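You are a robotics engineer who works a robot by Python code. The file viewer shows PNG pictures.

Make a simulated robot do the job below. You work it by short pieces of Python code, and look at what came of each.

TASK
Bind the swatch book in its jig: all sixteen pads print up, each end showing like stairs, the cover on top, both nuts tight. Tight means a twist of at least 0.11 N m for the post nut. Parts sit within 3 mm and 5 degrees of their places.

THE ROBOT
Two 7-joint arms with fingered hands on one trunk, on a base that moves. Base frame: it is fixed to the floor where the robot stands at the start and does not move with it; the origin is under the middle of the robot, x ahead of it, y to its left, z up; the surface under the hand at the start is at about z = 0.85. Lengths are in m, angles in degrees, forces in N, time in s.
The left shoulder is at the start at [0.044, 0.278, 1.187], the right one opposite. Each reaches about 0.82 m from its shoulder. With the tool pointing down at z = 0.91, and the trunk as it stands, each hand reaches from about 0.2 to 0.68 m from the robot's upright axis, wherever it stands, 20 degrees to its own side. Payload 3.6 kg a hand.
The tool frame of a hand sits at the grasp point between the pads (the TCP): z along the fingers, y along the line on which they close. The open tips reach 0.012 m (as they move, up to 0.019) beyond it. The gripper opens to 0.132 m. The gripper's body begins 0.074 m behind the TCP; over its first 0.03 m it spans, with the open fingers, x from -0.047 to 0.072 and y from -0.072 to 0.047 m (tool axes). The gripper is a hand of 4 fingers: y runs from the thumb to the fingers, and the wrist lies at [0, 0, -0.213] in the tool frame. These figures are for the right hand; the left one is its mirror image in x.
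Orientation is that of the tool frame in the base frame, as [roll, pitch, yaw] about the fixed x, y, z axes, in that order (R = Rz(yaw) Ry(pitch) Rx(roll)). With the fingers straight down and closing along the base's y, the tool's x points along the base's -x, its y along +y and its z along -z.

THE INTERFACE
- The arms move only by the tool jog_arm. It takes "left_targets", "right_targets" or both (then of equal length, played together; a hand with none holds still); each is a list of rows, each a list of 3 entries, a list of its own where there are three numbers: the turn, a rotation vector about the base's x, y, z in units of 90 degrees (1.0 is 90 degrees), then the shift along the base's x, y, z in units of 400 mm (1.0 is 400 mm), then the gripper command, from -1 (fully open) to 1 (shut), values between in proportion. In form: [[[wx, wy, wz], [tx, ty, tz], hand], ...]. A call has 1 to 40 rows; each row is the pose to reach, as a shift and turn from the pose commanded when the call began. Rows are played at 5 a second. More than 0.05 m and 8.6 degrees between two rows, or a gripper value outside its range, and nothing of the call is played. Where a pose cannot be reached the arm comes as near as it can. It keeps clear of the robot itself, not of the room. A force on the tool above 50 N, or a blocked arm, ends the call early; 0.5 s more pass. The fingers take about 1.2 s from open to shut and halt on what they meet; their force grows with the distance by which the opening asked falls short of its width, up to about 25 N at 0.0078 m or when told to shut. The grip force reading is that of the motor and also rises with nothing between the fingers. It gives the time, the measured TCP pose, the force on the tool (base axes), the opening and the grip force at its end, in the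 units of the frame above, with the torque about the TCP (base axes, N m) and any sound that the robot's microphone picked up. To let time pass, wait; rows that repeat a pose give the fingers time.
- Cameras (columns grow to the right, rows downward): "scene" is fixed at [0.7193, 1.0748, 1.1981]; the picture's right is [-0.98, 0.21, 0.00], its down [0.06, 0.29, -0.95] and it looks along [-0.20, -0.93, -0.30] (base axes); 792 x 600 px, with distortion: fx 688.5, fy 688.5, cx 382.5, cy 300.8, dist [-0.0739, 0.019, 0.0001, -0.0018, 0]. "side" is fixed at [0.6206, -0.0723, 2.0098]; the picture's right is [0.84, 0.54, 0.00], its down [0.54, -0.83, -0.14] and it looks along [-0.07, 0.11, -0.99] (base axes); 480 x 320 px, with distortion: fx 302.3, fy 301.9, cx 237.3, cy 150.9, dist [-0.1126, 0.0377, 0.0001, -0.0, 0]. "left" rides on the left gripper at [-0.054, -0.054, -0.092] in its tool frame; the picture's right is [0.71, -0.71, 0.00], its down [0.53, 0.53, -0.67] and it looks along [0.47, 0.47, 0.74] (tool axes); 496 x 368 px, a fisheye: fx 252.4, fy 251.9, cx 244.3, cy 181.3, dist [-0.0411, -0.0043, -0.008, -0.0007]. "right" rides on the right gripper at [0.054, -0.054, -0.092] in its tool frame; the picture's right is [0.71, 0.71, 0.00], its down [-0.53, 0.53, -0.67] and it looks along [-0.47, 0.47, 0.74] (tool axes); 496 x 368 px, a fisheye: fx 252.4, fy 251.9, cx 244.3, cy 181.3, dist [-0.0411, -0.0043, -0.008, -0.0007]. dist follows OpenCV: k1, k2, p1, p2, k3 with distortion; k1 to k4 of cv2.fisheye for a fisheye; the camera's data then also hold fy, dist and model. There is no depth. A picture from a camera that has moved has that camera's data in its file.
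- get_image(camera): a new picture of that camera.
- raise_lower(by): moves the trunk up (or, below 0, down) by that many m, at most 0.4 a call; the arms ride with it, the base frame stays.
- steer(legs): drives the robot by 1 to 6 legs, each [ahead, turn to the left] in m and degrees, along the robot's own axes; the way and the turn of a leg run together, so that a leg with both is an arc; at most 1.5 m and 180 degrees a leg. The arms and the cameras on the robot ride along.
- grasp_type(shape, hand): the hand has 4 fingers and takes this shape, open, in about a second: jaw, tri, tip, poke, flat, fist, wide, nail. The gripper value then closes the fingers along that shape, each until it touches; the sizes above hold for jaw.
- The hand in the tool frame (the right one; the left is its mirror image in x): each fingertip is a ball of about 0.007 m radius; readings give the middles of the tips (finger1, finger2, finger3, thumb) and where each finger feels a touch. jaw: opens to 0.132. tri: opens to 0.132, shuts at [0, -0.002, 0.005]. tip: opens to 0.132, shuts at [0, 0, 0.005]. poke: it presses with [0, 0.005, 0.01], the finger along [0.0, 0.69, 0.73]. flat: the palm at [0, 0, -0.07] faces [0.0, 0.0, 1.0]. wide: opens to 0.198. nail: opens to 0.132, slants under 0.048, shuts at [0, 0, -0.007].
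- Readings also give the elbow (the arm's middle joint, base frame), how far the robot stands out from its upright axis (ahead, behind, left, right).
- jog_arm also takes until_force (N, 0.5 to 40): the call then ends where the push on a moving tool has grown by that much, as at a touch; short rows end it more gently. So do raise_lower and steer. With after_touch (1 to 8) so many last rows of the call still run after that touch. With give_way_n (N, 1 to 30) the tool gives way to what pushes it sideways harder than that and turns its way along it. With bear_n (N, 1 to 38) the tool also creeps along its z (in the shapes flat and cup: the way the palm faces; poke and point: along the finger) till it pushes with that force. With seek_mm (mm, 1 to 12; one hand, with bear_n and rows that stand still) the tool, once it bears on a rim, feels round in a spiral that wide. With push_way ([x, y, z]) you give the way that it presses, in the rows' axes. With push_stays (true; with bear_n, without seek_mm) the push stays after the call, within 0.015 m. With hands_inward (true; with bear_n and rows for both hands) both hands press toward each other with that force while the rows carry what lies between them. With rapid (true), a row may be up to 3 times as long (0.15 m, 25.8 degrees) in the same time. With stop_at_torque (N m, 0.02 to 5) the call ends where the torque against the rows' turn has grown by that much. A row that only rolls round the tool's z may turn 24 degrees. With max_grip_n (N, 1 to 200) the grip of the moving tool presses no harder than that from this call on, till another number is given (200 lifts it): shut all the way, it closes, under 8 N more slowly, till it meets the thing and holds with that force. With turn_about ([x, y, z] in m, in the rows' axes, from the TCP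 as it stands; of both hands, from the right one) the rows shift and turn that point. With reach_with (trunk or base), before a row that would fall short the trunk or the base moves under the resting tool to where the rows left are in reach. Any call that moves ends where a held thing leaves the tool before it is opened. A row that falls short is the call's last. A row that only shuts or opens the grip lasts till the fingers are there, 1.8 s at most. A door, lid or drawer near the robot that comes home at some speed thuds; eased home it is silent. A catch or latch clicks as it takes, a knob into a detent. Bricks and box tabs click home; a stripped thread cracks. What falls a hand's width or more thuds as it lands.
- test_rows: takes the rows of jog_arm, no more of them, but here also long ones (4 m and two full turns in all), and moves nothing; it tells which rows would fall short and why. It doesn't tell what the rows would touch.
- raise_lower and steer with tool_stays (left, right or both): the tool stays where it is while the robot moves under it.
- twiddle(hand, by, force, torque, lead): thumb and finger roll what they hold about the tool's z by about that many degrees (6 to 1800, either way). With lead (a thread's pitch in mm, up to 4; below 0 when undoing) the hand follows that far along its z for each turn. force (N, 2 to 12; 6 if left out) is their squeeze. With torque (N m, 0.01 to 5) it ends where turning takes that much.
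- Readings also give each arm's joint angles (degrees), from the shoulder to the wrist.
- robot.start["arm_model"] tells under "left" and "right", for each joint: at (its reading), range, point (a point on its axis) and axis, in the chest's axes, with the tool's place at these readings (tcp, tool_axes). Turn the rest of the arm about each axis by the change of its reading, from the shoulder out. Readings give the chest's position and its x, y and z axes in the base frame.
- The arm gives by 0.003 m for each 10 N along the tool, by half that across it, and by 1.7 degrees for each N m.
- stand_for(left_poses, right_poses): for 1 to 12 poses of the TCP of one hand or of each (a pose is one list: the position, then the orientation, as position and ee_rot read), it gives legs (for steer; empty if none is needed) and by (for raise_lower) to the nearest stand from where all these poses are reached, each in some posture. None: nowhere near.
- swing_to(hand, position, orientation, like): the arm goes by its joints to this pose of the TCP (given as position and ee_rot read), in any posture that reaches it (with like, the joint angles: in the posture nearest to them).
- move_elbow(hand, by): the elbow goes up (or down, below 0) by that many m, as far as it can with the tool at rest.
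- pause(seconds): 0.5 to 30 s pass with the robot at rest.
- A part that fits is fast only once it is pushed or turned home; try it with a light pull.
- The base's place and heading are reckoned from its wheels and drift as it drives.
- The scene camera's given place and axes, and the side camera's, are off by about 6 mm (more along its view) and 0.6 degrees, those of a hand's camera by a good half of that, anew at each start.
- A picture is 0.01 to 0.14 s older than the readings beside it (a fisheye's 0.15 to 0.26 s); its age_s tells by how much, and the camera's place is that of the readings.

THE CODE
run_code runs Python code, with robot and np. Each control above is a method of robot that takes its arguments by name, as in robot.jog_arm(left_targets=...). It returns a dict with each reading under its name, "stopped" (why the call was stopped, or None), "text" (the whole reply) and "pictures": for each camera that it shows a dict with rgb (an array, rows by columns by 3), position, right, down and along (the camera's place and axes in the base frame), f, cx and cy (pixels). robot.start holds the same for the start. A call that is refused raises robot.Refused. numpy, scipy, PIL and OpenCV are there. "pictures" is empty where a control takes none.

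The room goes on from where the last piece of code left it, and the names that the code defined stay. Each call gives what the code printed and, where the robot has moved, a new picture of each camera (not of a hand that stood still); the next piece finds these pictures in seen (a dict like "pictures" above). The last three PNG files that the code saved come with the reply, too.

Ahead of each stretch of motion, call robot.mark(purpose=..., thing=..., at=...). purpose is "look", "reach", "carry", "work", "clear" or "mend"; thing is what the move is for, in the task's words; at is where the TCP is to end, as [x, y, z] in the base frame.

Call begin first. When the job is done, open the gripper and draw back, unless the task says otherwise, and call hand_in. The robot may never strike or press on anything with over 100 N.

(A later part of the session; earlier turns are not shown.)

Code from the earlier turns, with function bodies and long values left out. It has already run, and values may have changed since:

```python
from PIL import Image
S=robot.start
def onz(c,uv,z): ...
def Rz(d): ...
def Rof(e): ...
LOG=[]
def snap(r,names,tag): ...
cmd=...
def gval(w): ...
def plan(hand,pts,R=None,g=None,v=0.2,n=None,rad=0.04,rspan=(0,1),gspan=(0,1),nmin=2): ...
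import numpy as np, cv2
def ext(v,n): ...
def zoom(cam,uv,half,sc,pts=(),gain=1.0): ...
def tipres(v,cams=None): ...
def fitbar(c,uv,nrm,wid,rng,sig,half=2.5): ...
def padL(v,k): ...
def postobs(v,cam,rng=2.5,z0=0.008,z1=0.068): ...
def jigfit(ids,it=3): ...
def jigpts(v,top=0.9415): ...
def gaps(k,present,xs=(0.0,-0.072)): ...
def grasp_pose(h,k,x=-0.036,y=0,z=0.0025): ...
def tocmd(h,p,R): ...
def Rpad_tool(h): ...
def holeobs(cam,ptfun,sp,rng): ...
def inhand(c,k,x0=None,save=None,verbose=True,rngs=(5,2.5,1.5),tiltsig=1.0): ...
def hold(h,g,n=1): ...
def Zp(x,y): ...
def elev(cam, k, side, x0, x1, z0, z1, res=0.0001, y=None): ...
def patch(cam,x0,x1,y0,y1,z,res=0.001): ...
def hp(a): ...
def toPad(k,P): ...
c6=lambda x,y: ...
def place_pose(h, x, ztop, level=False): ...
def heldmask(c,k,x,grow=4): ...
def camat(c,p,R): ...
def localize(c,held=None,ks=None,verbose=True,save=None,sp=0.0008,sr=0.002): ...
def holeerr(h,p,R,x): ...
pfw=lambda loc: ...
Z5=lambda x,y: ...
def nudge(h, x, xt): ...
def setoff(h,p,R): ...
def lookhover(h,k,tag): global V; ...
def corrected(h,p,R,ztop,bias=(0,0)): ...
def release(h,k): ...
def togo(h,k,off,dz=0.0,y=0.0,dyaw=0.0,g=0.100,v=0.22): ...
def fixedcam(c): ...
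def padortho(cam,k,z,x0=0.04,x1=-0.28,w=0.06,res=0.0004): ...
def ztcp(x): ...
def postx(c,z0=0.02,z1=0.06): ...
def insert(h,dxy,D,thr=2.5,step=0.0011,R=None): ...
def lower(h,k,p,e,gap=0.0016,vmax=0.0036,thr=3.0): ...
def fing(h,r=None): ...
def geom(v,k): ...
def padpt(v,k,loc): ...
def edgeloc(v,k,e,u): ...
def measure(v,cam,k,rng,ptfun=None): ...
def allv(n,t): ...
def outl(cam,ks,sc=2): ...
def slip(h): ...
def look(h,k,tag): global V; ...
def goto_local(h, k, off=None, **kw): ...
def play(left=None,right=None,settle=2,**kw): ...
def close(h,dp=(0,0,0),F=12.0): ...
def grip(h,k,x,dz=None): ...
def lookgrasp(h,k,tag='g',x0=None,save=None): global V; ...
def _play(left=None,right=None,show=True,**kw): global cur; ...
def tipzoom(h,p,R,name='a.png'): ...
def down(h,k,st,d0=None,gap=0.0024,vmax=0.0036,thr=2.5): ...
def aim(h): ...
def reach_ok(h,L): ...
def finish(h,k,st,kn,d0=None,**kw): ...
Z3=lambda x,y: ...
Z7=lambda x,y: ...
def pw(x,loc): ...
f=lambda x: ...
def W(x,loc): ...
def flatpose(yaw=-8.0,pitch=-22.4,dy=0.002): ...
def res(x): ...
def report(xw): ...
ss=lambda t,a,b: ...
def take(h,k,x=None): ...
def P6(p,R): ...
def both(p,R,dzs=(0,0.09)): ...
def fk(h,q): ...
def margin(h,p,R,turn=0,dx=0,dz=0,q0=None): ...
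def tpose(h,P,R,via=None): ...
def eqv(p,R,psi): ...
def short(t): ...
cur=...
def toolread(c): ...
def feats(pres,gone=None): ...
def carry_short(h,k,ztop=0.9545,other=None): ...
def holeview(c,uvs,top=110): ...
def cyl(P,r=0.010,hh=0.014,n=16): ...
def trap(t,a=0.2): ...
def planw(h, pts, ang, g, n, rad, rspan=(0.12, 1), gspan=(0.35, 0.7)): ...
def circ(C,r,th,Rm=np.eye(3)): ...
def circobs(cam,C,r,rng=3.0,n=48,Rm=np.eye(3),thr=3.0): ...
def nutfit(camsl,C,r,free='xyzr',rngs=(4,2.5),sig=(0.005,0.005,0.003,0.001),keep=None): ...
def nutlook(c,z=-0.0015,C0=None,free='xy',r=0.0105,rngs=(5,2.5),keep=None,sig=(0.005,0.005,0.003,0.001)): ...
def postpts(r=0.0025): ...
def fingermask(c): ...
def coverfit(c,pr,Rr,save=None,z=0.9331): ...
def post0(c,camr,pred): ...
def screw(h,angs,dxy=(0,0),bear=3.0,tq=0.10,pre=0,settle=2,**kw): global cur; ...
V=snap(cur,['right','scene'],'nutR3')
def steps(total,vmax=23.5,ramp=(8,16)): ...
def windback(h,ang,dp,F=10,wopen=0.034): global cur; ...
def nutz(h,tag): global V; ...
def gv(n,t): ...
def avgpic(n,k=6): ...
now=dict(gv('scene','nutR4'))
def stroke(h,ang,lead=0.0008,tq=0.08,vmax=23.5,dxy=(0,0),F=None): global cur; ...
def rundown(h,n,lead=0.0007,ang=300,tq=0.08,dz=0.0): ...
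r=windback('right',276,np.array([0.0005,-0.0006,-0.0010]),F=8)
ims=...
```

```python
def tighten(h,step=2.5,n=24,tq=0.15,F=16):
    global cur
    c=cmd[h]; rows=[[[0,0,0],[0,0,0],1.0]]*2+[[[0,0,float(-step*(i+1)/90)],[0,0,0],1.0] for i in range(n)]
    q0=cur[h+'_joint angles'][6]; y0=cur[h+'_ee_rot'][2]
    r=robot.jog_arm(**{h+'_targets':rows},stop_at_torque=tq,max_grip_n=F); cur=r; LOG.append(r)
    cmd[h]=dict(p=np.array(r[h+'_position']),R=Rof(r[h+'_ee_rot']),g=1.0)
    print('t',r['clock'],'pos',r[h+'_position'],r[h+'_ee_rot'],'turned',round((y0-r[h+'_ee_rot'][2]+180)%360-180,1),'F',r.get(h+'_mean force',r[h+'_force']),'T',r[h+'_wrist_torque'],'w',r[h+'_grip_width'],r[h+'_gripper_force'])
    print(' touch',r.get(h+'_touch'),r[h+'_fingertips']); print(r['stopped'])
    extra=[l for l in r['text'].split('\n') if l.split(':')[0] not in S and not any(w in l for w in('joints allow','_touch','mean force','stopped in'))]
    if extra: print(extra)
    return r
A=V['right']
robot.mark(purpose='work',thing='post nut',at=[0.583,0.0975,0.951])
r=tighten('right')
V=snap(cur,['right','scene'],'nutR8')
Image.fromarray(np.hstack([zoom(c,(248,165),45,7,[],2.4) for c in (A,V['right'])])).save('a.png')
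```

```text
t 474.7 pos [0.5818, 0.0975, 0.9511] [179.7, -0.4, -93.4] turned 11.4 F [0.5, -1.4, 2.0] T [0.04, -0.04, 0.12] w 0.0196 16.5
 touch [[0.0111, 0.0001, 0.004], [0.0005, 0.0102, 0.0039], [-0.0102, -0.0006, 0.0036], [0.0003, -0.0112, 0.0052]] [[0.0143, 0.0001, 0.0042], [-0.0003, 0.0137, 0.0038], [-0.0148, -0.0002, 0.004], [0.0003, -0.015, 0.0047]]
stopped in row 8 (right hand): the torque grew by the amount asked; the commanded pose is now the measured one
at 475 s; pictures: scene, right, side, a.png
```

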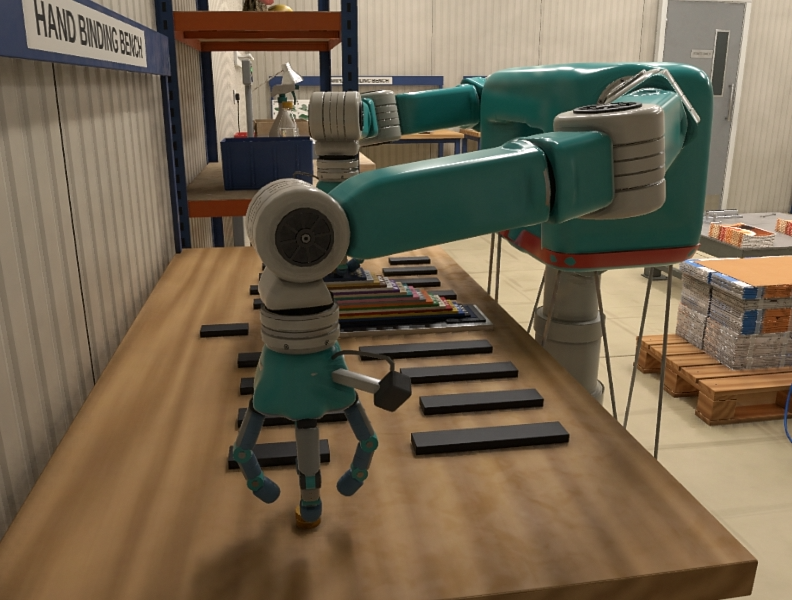

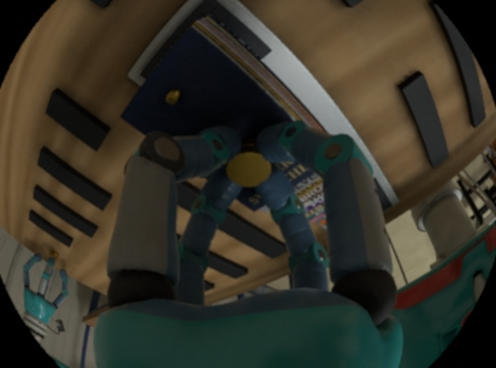

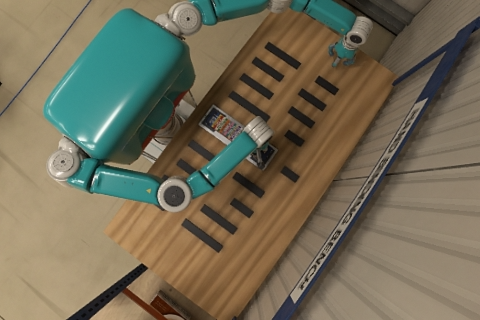

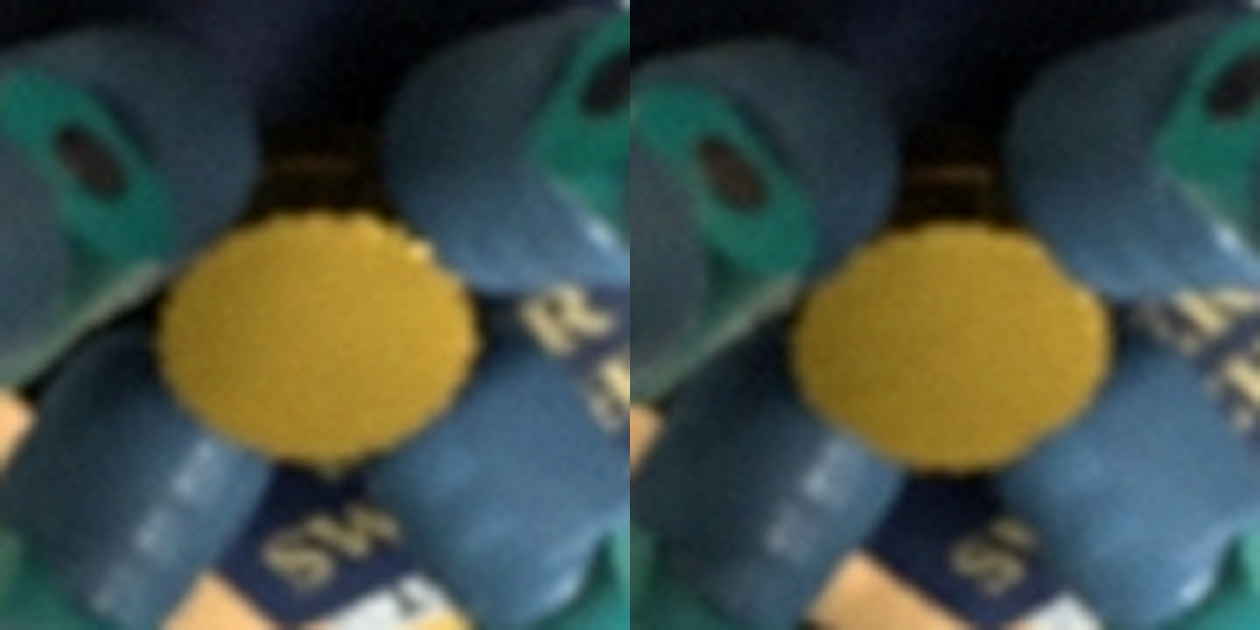

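```python
g=robot.get_image(camera='side'); print(g['text'][:600]); print([k for k in g])
t=robot.test_rows(right_targets=[[[0,0,0],[0,0,0],1.0]]); print([k for k in t])
Tall=np.array([r_['right_wrist_torque'] for r_ in LOG if r_.get('right_touch') is None and 'right_wrist_torque' in r_]); print(Tall.mean(0),Tall.std(0),len(Tall))
Tall=np.array([r_['left_wrist_torque'] for r_ in LOG if r_.get('left_touch') is None and 'left_wrist_torque' in r_]); print(Tall.mean(0),Tall.std(0),len(Tall))
```

```text
taken
['stopped', 'text', 'taken', 'pictures']
['stopped', 'text', 'every row is in reach', 'right fingertips at the last pose, as now bent (base frame)', 'pictures']
[-0.0002 -0.0012  0.0021] [0.0183 0.0206 0.0213] 103
[0.0018 0.0037 0.0016] [0.0199 0.0203 0.0194] 119
at 475 s; pictures: scene, side
```

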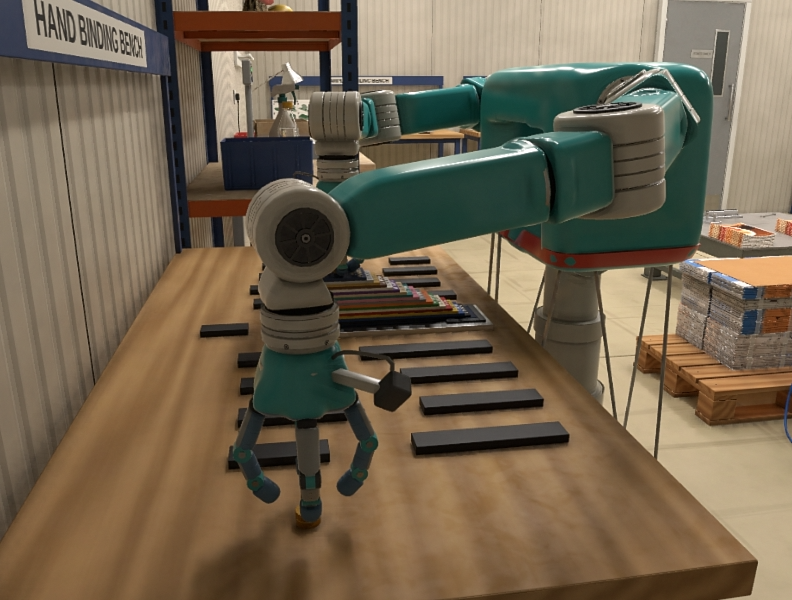

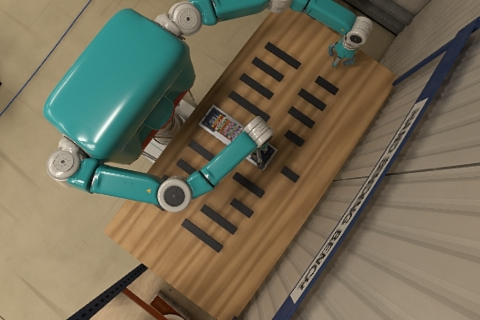

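```python
def nudgeturn(h,ang,n=4,tq=0.09):
    global cur
    rows=[[[0,0,float(-ang*(i+1)/n/90)],[0,0,0],1.0] for i in range(n)]; rows.append(rows[-1]); y0=cur[h+'_ee_rot'][2]
    r=robot.jog_arm(**{h+'_targets':rows},stop_at_torque=tq); cur=r; LOG.append(r)
    cmd[h]=dict(p=np.array(r[h+'_position']),R=Rof(r[h+'_ee_rot']),g=1.0) if r['stopped'] else dict(p=cmd[h]['p'],R=Rz(-ang)@cmd[h]['R'],g=1.0)
    print('t',r['clock'],'pos',r[h+'_position'],r[h+'_ee_rot'],'turned',round((y0-r[h+'_ee_rot'][2]+180)%360-180,1),'F',r.get(h+'_mean force',r[h+'_force']),'T',r[h+'_wrist_torque'],'w',r[h+'_grip_width'],r[h+'_gripper_force'],r['stopped'])
    extra=[l for l in r['text'].split('\n') if l.split(':')[0] not in S and not any(w in l for w in('joints allow','_touch','mean force','stopped in'))]
    if extra: print(extra)
    return r
r=nudgeturn('right',4.0)
```

```text
t 476.2 pos [0.5831, 0.0976, 0.9493] [179.5, -0.3, -97.1] turned 3.7 F [0.5, -0.5, -0.7] T [0.03, 0.03, 0.19] w 0.0196 16.5 None
at 476 s; pictures: scene, right, side
```

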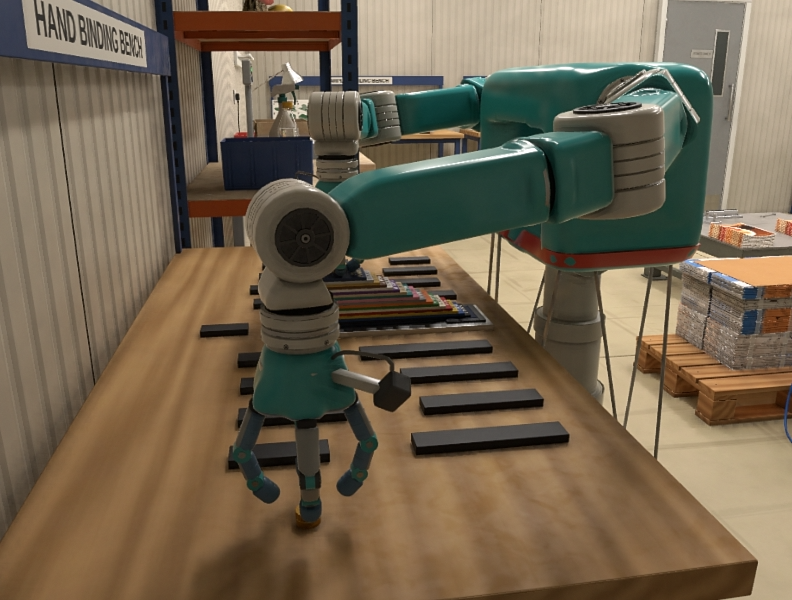

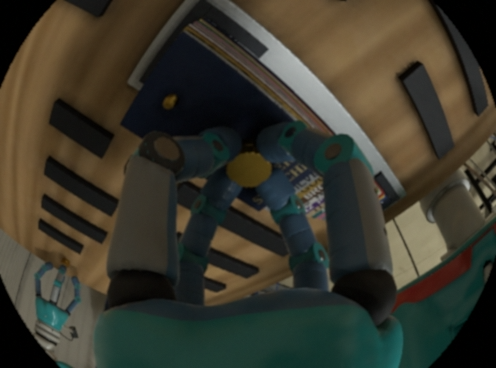

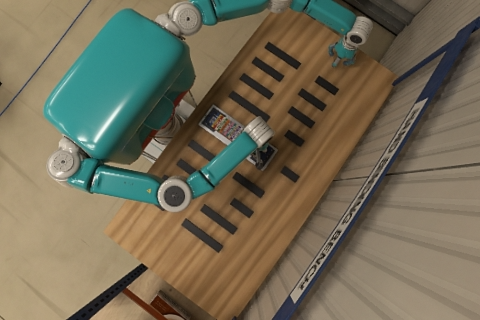

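```python
Vl=snap(cur,['left'],'nutL1'); c=Vl['left']; pl,Rl=toolread(c)
xl,iml=nutlook(c,C0=Rl.T@(np.array([0.6835,0.5831,0.8622])-pl),free='xy',r=0.0105); NLr=pl+Rl@xl[:3]; print(pl,NLr)
assert np.linalg.norm(NLr[:2]-pl[:2])<0.004
c=cmd['left']; pn=c['p']+np.r_[0.7*(NLr[:2]-pl[:2]),0.8637-pl[2]]
Ll=[(p,R,gval(0.040)) for p,R,g in plan('left',[np.r_[pn[:2],c['p'][2]-0.005],pn],n=7,rad=0.002)]
c=cmd['right']; robot.mark(purpose='clear',thing='post nut',at=[0.52,-0.20,1.0])
Lr=[(c['p'],c['R'],gval(0.040))]*2+[(p,R,gval(0.040)) for p,R,g in plan('right',[c['p']+[0,0,0.055],[0.52,-0.20,1.0]],n=13,rad=0.025)]
assert reach_ok('right',Lr)
play(right=Lr,left=hold('left',cmd['left']['g'],8)+Ll)
V=snap(cur,['left','scene','side'],'nutL2'); xl,iml=nutlook(V['left'],free='xyz'); Image.fromarray(iml).save('a.png'); print(toolread(V['left'])[0])
```

```text
nut [ 1.59  1.34 25.76 10.5 ] n [48] med 0.11
[0.6827 0.5833 0.888 ] [0.6842 0.582  0.8622]
left t 480.7 cmd [0.6816 0.5821 0.8637] meas [0.6842, 0.5814, 0.8627] [-179.8, 0.2, -2.8] F [-0.07, 0.13, 0.45] w 0.0386 0.1
right t 480.7 cmd [ 0.52 -0.2   1.  ] meas [0.5216, -0.2004, 0.9977] [179.6, -0.3, -97.3] F [-0.05, -0.35, 0.16] w 0.04 0.0
nut [ 0.31 -0.25 -0.22 10.5 ] n [48] med 0.15
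[0.6843 0.5825 0.8624]
at 481 s; pictures: scene, right, left, side, a.png
```

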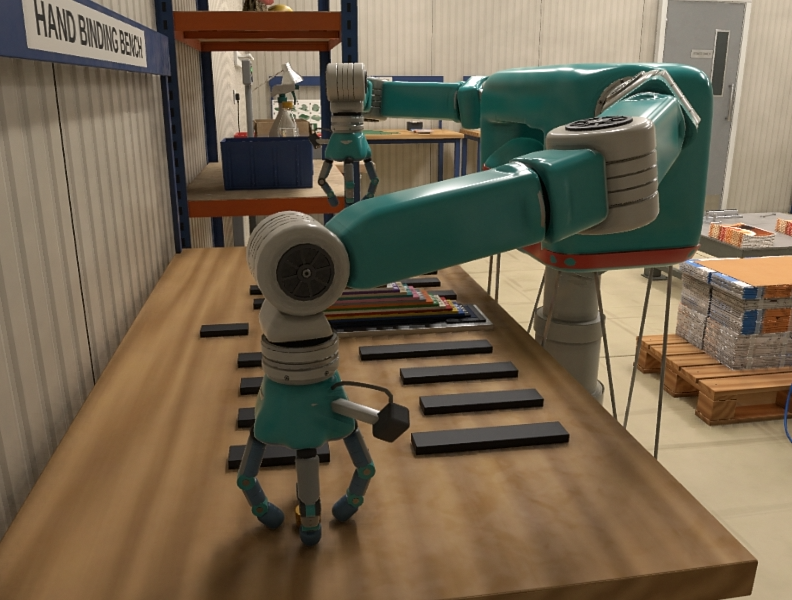

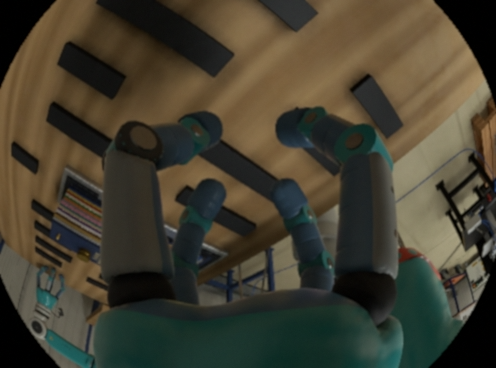

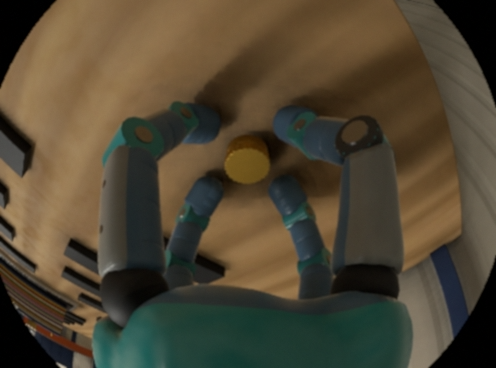

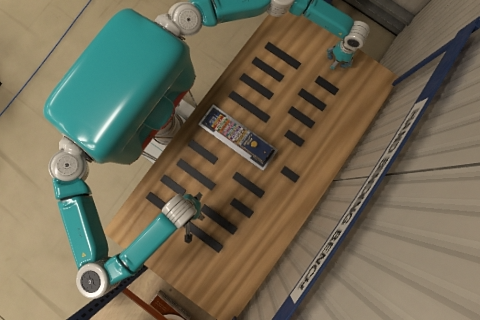

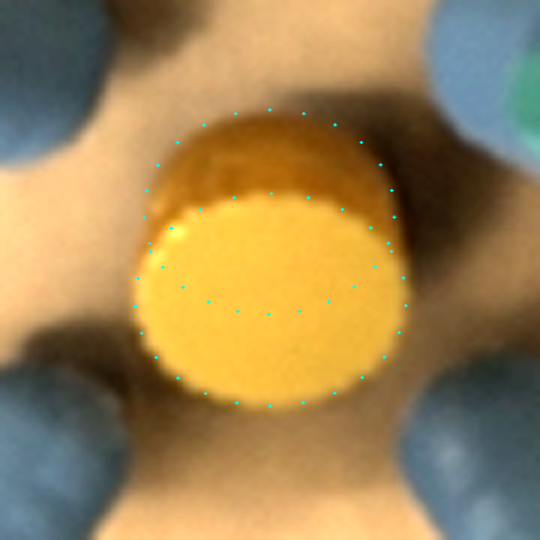

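```python
So=V['scene']
h='left'; c=cmd[h]; robot.mark(purpose='reach',thing='post nut',at=[float(a) for a in c['p']])
p=c['p']+[0,0,0.0005]
r=play(left=[(p,c['R'],gval(w)) for w in (0.033,0.027,0.021,0.012)],max_grip_n=10,settle=1)
print(cur.get('left_touch'),cur['left_fingertips'])
V=snap(cur,['left','scene'],'nutLc'); REFL=V['left']; pl,Rl=toolread(V['left']); print(pl)
t=np.array(cur['left_touch'],float); xl,iml=nutlook(V['left'],C0=np.r_[t[:,:2].mean(0),0],free='xyz',r=0.0104,sig=(0.0004,0.0004,0.003,1)); Image.fromarray(iml).save('a.png')
ax=np.array([0.6826,0.5820,0.848]); ex=Rz(-2.8)@[1,0,0]
grid=np.array([ax+ex*s*r_+[0,0,z] for s in(-1,1) for r_ in (0.02,0.03,0.04,0.05) for z in (0,0.01,0.02,0.03,0.04)])
nutB=np.array([ax+ex*s*r_+[0,0,z] for s in(-1,1) for r_ in np.arange(0.0373,0.059,0.002) for z in (0.0125,)]+[ax+ex*s*0.0373+[0,0,z] for s in(-1,1) for z in np.arange(0,0.0125,0.002)])
Image.fromarray(np.vstack([zoom(fixedcam(c_),(308,495),75,7,[(grid,(255,255,255)),(nutB,(255,0,0))],1.8)[230:830] for c_ in (So,V['scene'])])).save('b.png')
```

```text
left t 482.4 cmd [0.6816 0.5821 0.8642] meas [0.6842, 0.5813, 0.8645] [-179.7, 0.4, -2.7] F [-0.06, -0.29, 0.24] w 0.0229 9.8
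[[-0.0102, 0.0003, 0.0028], [0.0006, 0.0097, 0.0043], [0.011, 0.0001, 0.0038], [0.0, -0.0112, 0.0042]] [[-0.0148, -0.0002, 0.0039], [0.0002, 0.0148, 0.0036], [0.0142, 0.0005, 0.0045], [0.0001, -0.0148, 0.0031]]
[0.684  0.5823 0.8636]
nut [ 0.07 -0.38 -0.05 10.4 ] n [42] med 0.29
at 482 s; pictures: scene, left, side, a.png, b.png
```

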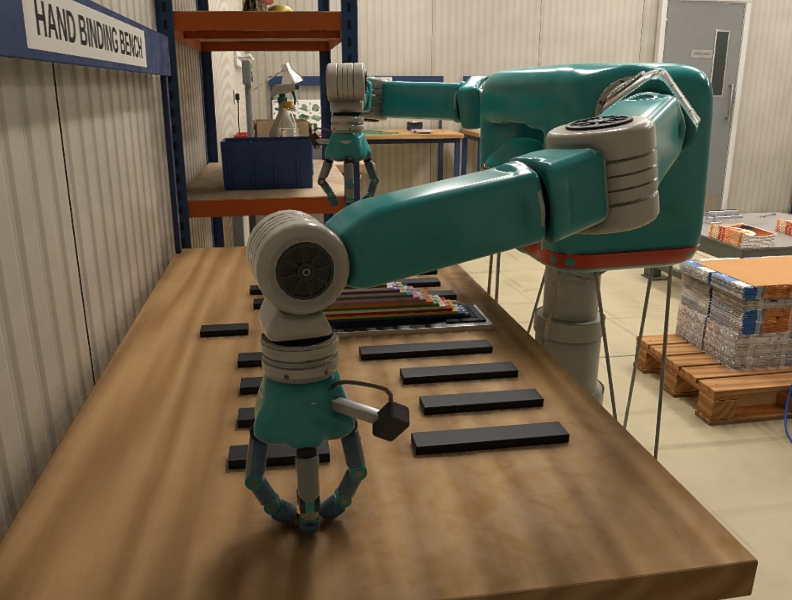

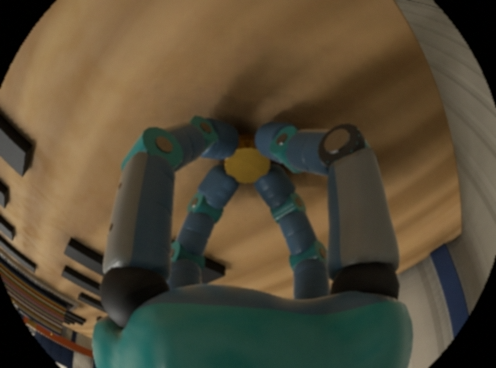

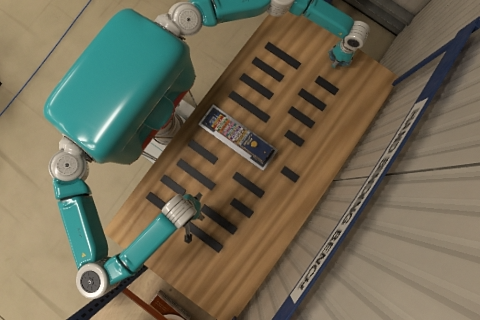

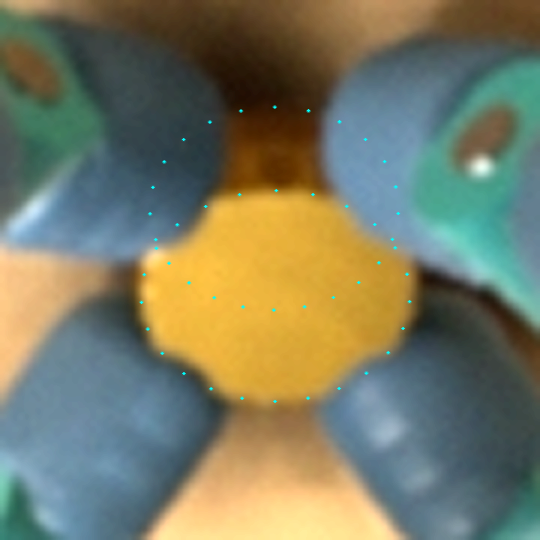

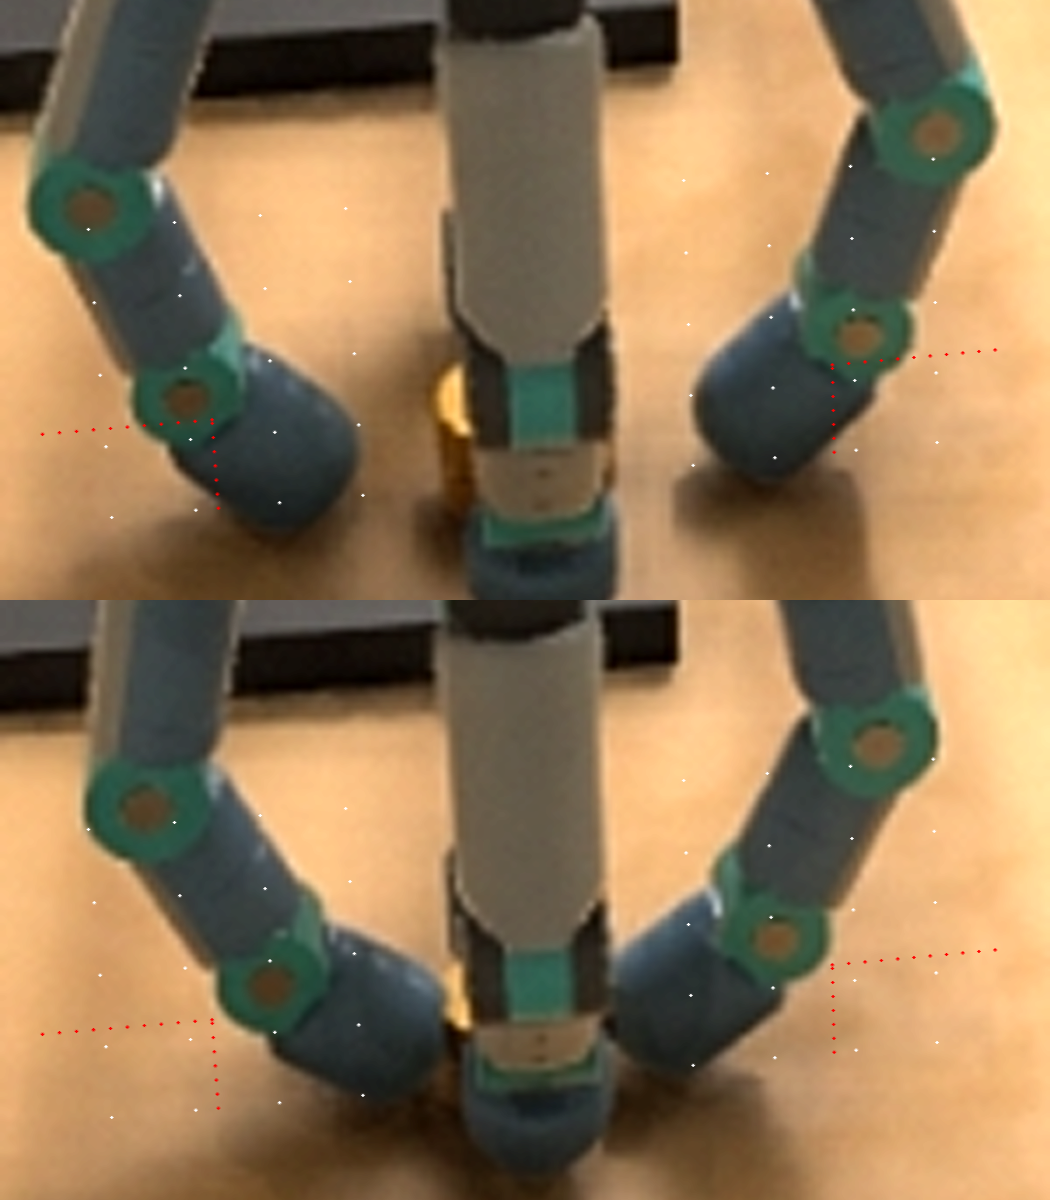

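```python
h='left'; p0=cmd[h]['p']; pc=np.array([0.6275,0.0947,0.9635])
L=planw(h,[np.r_[p0[:2],0.93],np.r_[0.4*p0[:2]+0.6*pc[:2],0.982],np.r_[pc[:2],0.982],pc],-45.5,None,19,[0.045,0.05,0.014],rspan=(0.2,0.85))
robot.mark(purpose='carry',thing='post nut',at=[float(a) for a in pc])
assert reach_ok(h,L)
play(left=L); print(cur.get('left_touch'),cur['left_joint angles'])
V=snap(cur,['left','scene'],'nutLh')
c=V['left']; pl,Rl=toolread(c); caml=camat(c,pl,Rl); print(pl)
Image.fromarray(zoom(caml,(248,140),125,4,[(postpts(),(0,255,255))],2.0)).save('a.png')
cs=fixedcam(V['scene']); Image.fromarray(zoom(cs,(322,262),36,15,[(postpts(),(0,255,255))],2.2)).save('b.png')
```

```text
left t 487.0 cmd [0.6275 0.0947 0.9635] meas [0.6307, 0.0941, 0.9633] [-179.8, 0.3, -48.6] F [-0.25, -0.13, -0.33] w 0.0229 9.7
[[-0.0095, 0.0, 0.0033], [-0.0002, 0.0103, 0.0038], [0.011, -0.0005, 0.0036], [-0.0005, -0.0105, 0.0037]] [79.2, 37.9, -63.6, 92.9, -94.8, 96.5, 113.7]
[0.6303 0.0953 0.9627]
at 487 s; pictures: scene, left, side, a.png, b.png
```

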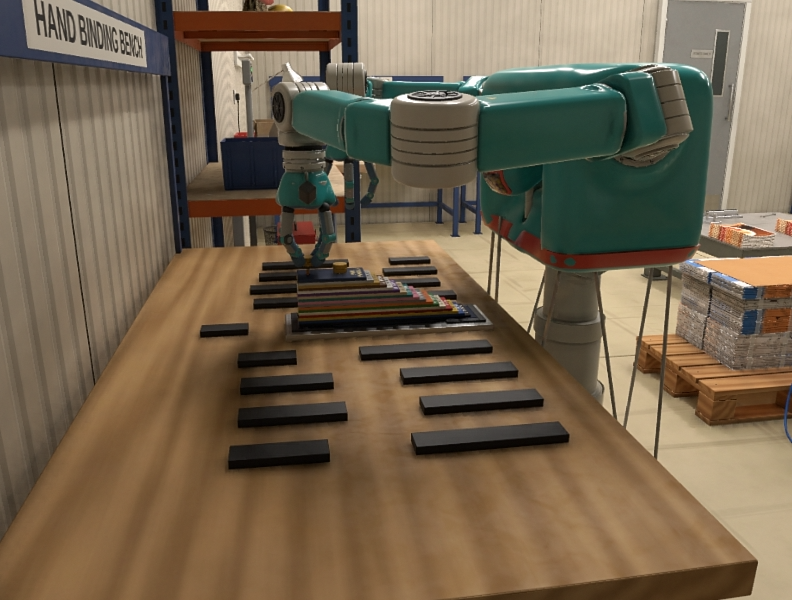

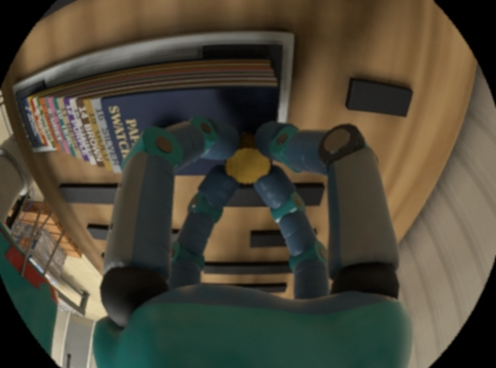

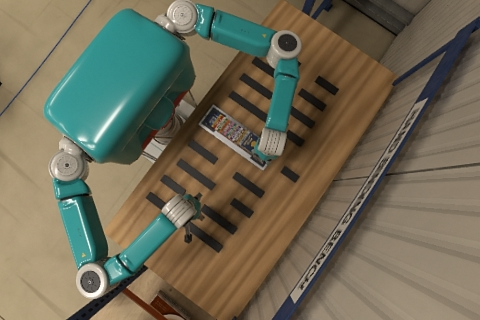

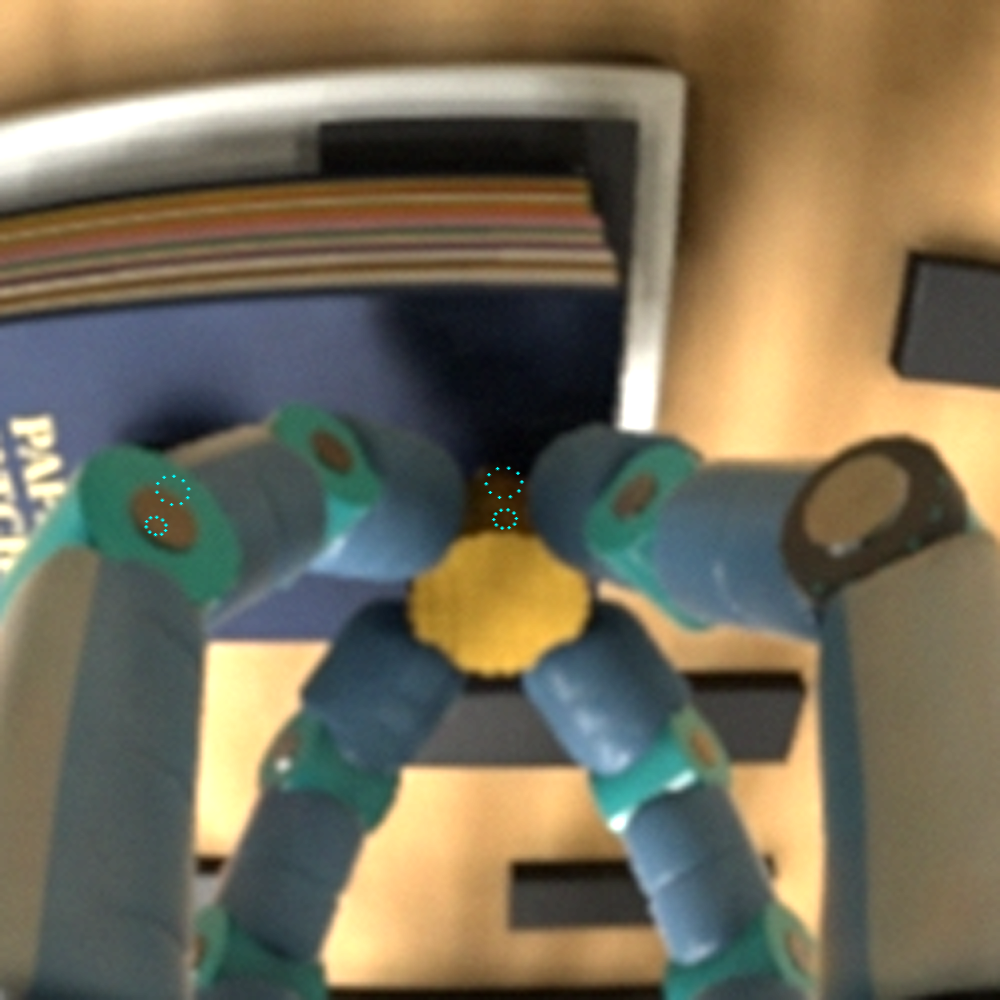

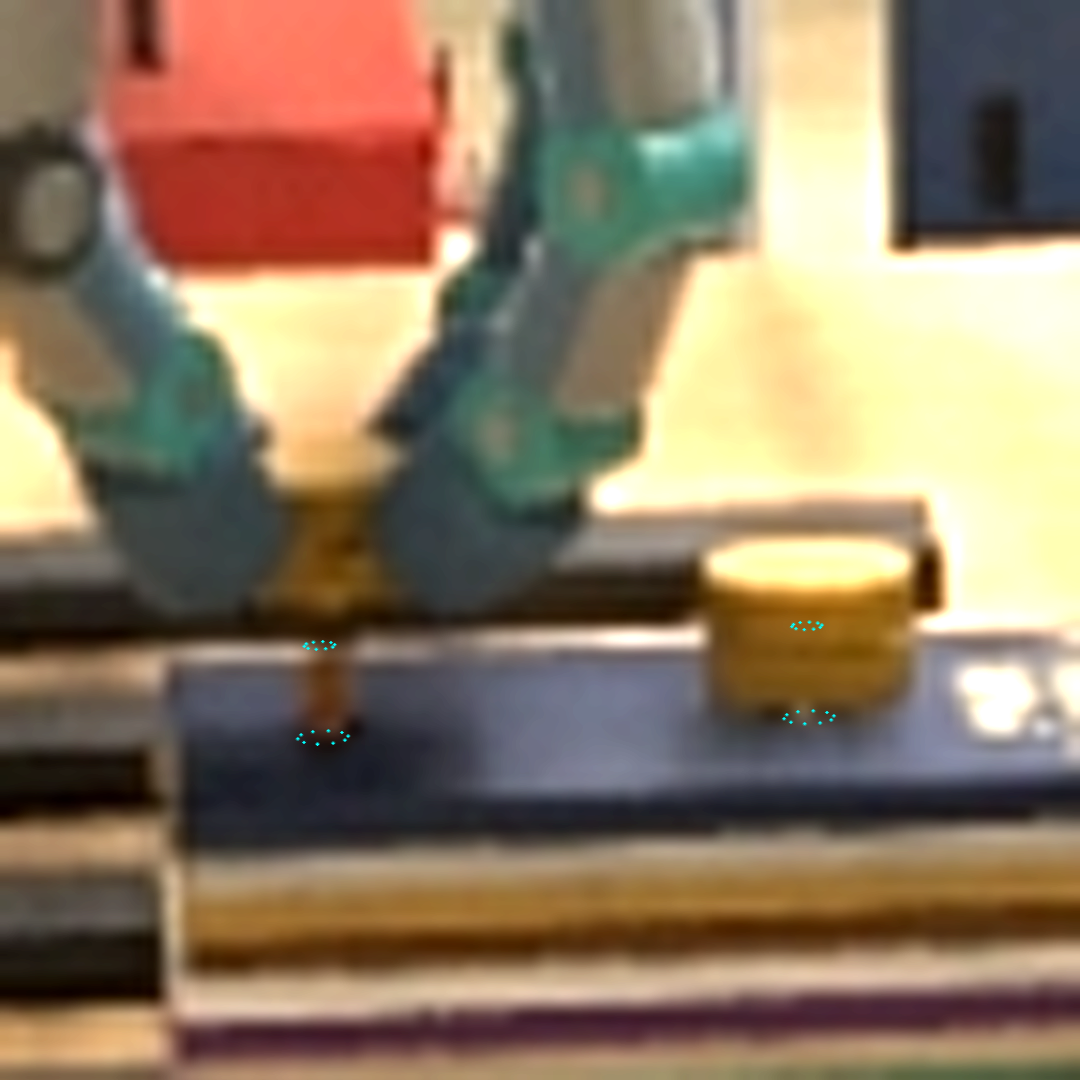

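```python
_fm=fingermask
def fingermask(c):
    m=np.ones((368,496),np.uint8)
    m[70:112,100:300]=0; m[164:188,176:200]=0; m[84:122,268:292]=0
    return m>0
H=coverfit(c,pl,Rl,'a.png',z=0.9345); fingermask=_fm
t=np.array(cur['left_touch'],float); xl,iml=nutlook(c,C0=np.r_[t[:,:2].mean(0),0],free='xyz',r=0.0104,sig=(0.0004,0.0004,0.003,1))
nutc=pl+Rl@np.r_[xl[:2],0.013]; print(nutc,(nutc-H[0])*1000)
for uv in [(190,174.8),(180,174.8)]: print('far edge',onz(caml,uv,H[0][2]))
```

```text
cover [0.6314 0.0939 0.9333] -3.74 [ 7  1 42  6] 0.07 holes [[0.6314030728694303, 0.09392321048736163, 0.933272151419448], [0.5833057036238432, 0.09706694579009421, 0.933272151419448]]
nut [ 0.55 -0.42 -0.07 10.4 ] n [42] med 0.28
[0.631  0.0952 0.9497] [-0.4197  1.2957 16.4045]
far edge [[0.5931 0.0677 0.9333]]
far edge [[0.5864 0.0682 0.9333]]
at 487 s; pictures: a.png
```

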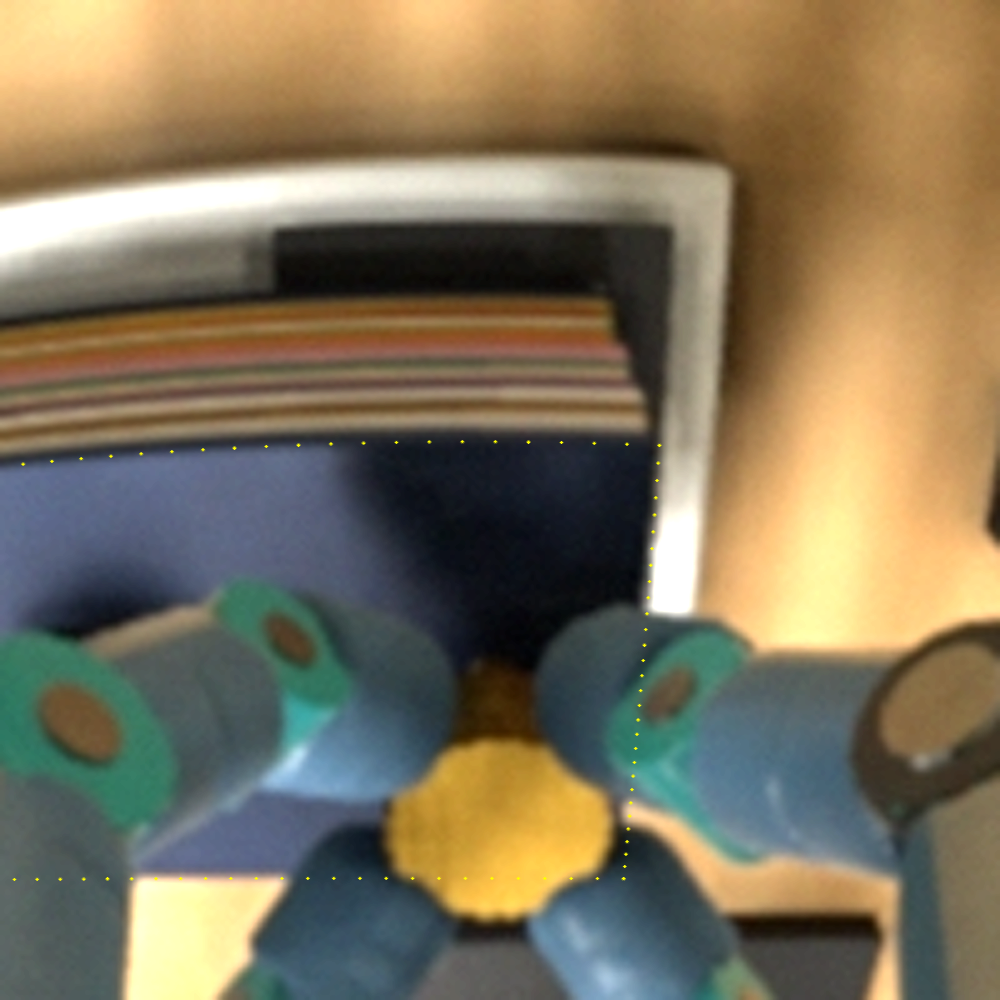

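```python
h='left'; robot.mark(purpose='carry',thing='post nut',at=[0.6308,0.0943,0.953])
r=insert(h,np.array([0.0003,-0.0008]),0.0130,thr=2.5,step=0.0009)
print(cur.get('left_touch'),cur['left_force'],cur['left_wrist_torque'])
V=snap(cur,['left','scene'],'nutLd'); c=V['left']; pl,Rl=toolread(c); print(pl)
cs=fixedcam(V['scene']); Image.fromarray(zoom(cs,(322,262),36,15,[(postpts(),(0,255,255))],2.2)).save('b.png')
```

```text
left t 490.3 cmd [0.6278 0.0939 0.9551] meas [0.6309, 0.0932, 0.9548] [-179.8, 0.3, -48.6] F [0.4, 0.5, -0.7] w 0.0226 9.7
STOPPED stopped in row 14 (left hand): the force on the tool changed by as much as 
[[-0.0102, -0.0004, 0.0041], [0.0, 0.0098, 0.0039], [0.0111, -0.0003, 0.0048], [0.0003, -0.0106, 0.0036]] [0.4, 0.5, -0.7] [0.0, -0.03, 0.04]
[0.6311 0.0948 0.9537]
at 490 s; pictures: scene, left, side, b.png
```

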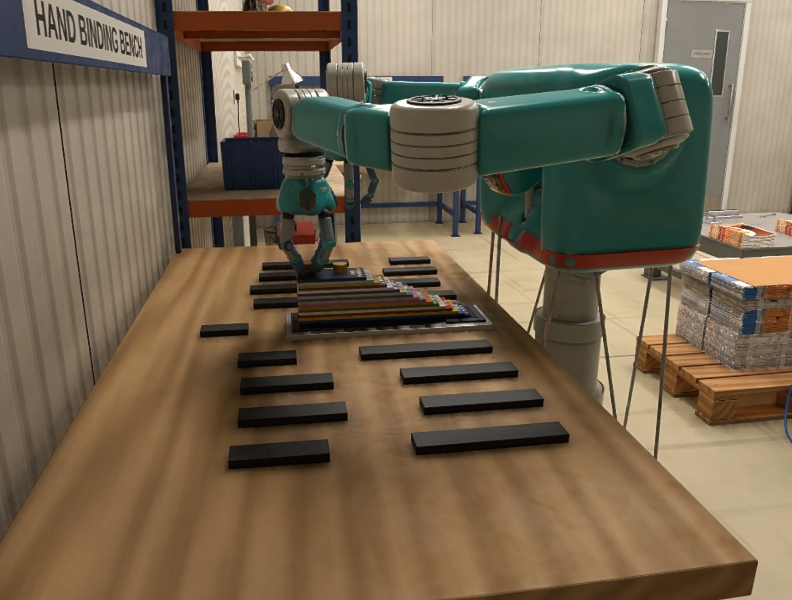

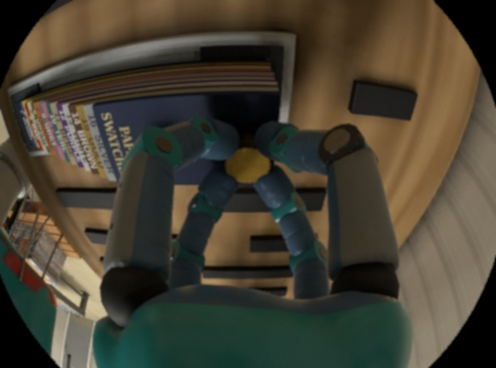

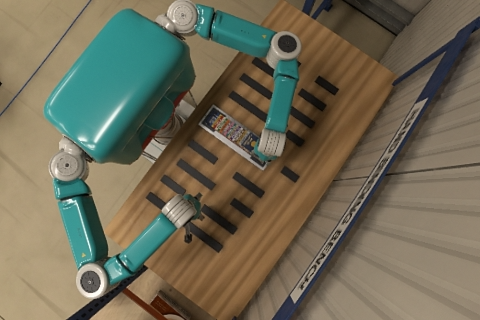

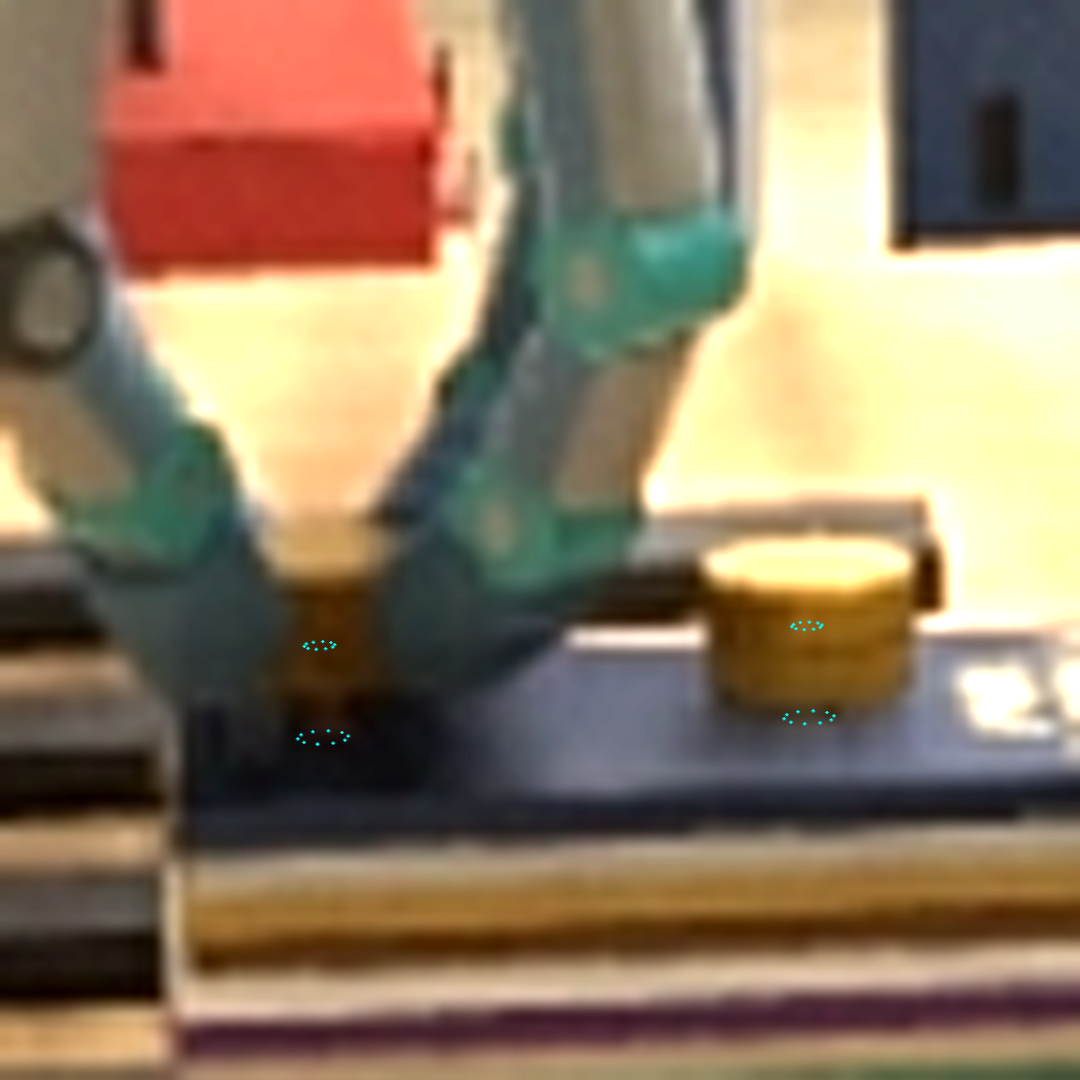

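```python
def windback(h,ang,dp,F=8,wopen=0.027,lift=0.003):
    global cur
    c=cmd[h]; t=[float(a/0.4) for a in dp]; tu=[t[0],t[1],t[2]+lift/0.4]; go=gval(wopen); cum=np.cumsum(steps(ang))
    rows=[[[0,0,0],t,go]]+[[[0,0,float(a/90)],tu if i<len(cum)-1 else t,go] for i,a in enumerate(cum)]
    rows+=[[rows[-1][0],t,go],[rows[-1][0],t,gval(0.012)]]
    r=robot.jog_arm(**{h+'_targets':rows},max_grip_n=F); cur=r; LOG.append(r)
    cmd[h]=dict(p=c['p']+dp,R=Rz(ang)@c['R'],g=gval(0.012))
    t=r.get(h+'_touch'); post=None
    if t and all(a is not None for a in t):
        t=np.array(t); e=np.array([(t[0,0]+t[2,0])/2,(t[1,1]+t[3,1])/2,0]); post=np.array(r[h+'_position'])+Rof(r[h+'_ee_rot'])@e
    print('t',r['clock'],'pos',r[h+'_position'],r[h+'_ee_rot'],'q7',r[h+'_joint angles'][6],'F',r.get(h+'_mean force',r[h+'_force']),'w',r[h+'_grip_width'],r[h+'_gripper_force'],'post',post)
    print(' touch',r.get(h+'_touch'))
    if r['stopped']: print('STOPPED',r['stopped'])
    extra=[l for l in r['text'].split('\n') if l.split(':')[0] not in S and not any(w in l for w in('joints allow','_touch','mean force','stopped in'))]
    if extra: print(extra)
    return r
robot.mark(purpose='work',thing='post nut',at=[0.631,0.0943,0.951])
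r=screw('left',[4,8,12]+[15]*15+[8,4],pre=2,bear=2.2,tq=0.095)
im=nutz('left','nutL3')
cs=fixedcam(V['scene']); Image.fromarray(zoom(cs,(322,262),36,15,[(postpts(),(0,255,255))],2.2)).save('b.png')
```

```text
t 495.3 pos [0.6307, 0.0937, 0.9529] [-179.8, 0.4, 50.3] dq7 -261.2 q7 -147.6 dz -1.9 F [2.84, -0.73, 1.15] T [0.04, -0.03, 0.05] w 0.0222 10.2
 touch [[-0.0108, 0.0002, 0.0041], [-0.0003, 0.0105, 0.004], [0.0115, 0.0006, 0.0043], [0.0007, -0.011, 0.0044]]
nut [ 0.05 -0.29 -0.81 10.2 ] n [40] med 0.44
 nut top z 0.9532 TCP [0.6301 0.0942 0.9524]
at 495 s; pictures: scene, left, side, b.png
```

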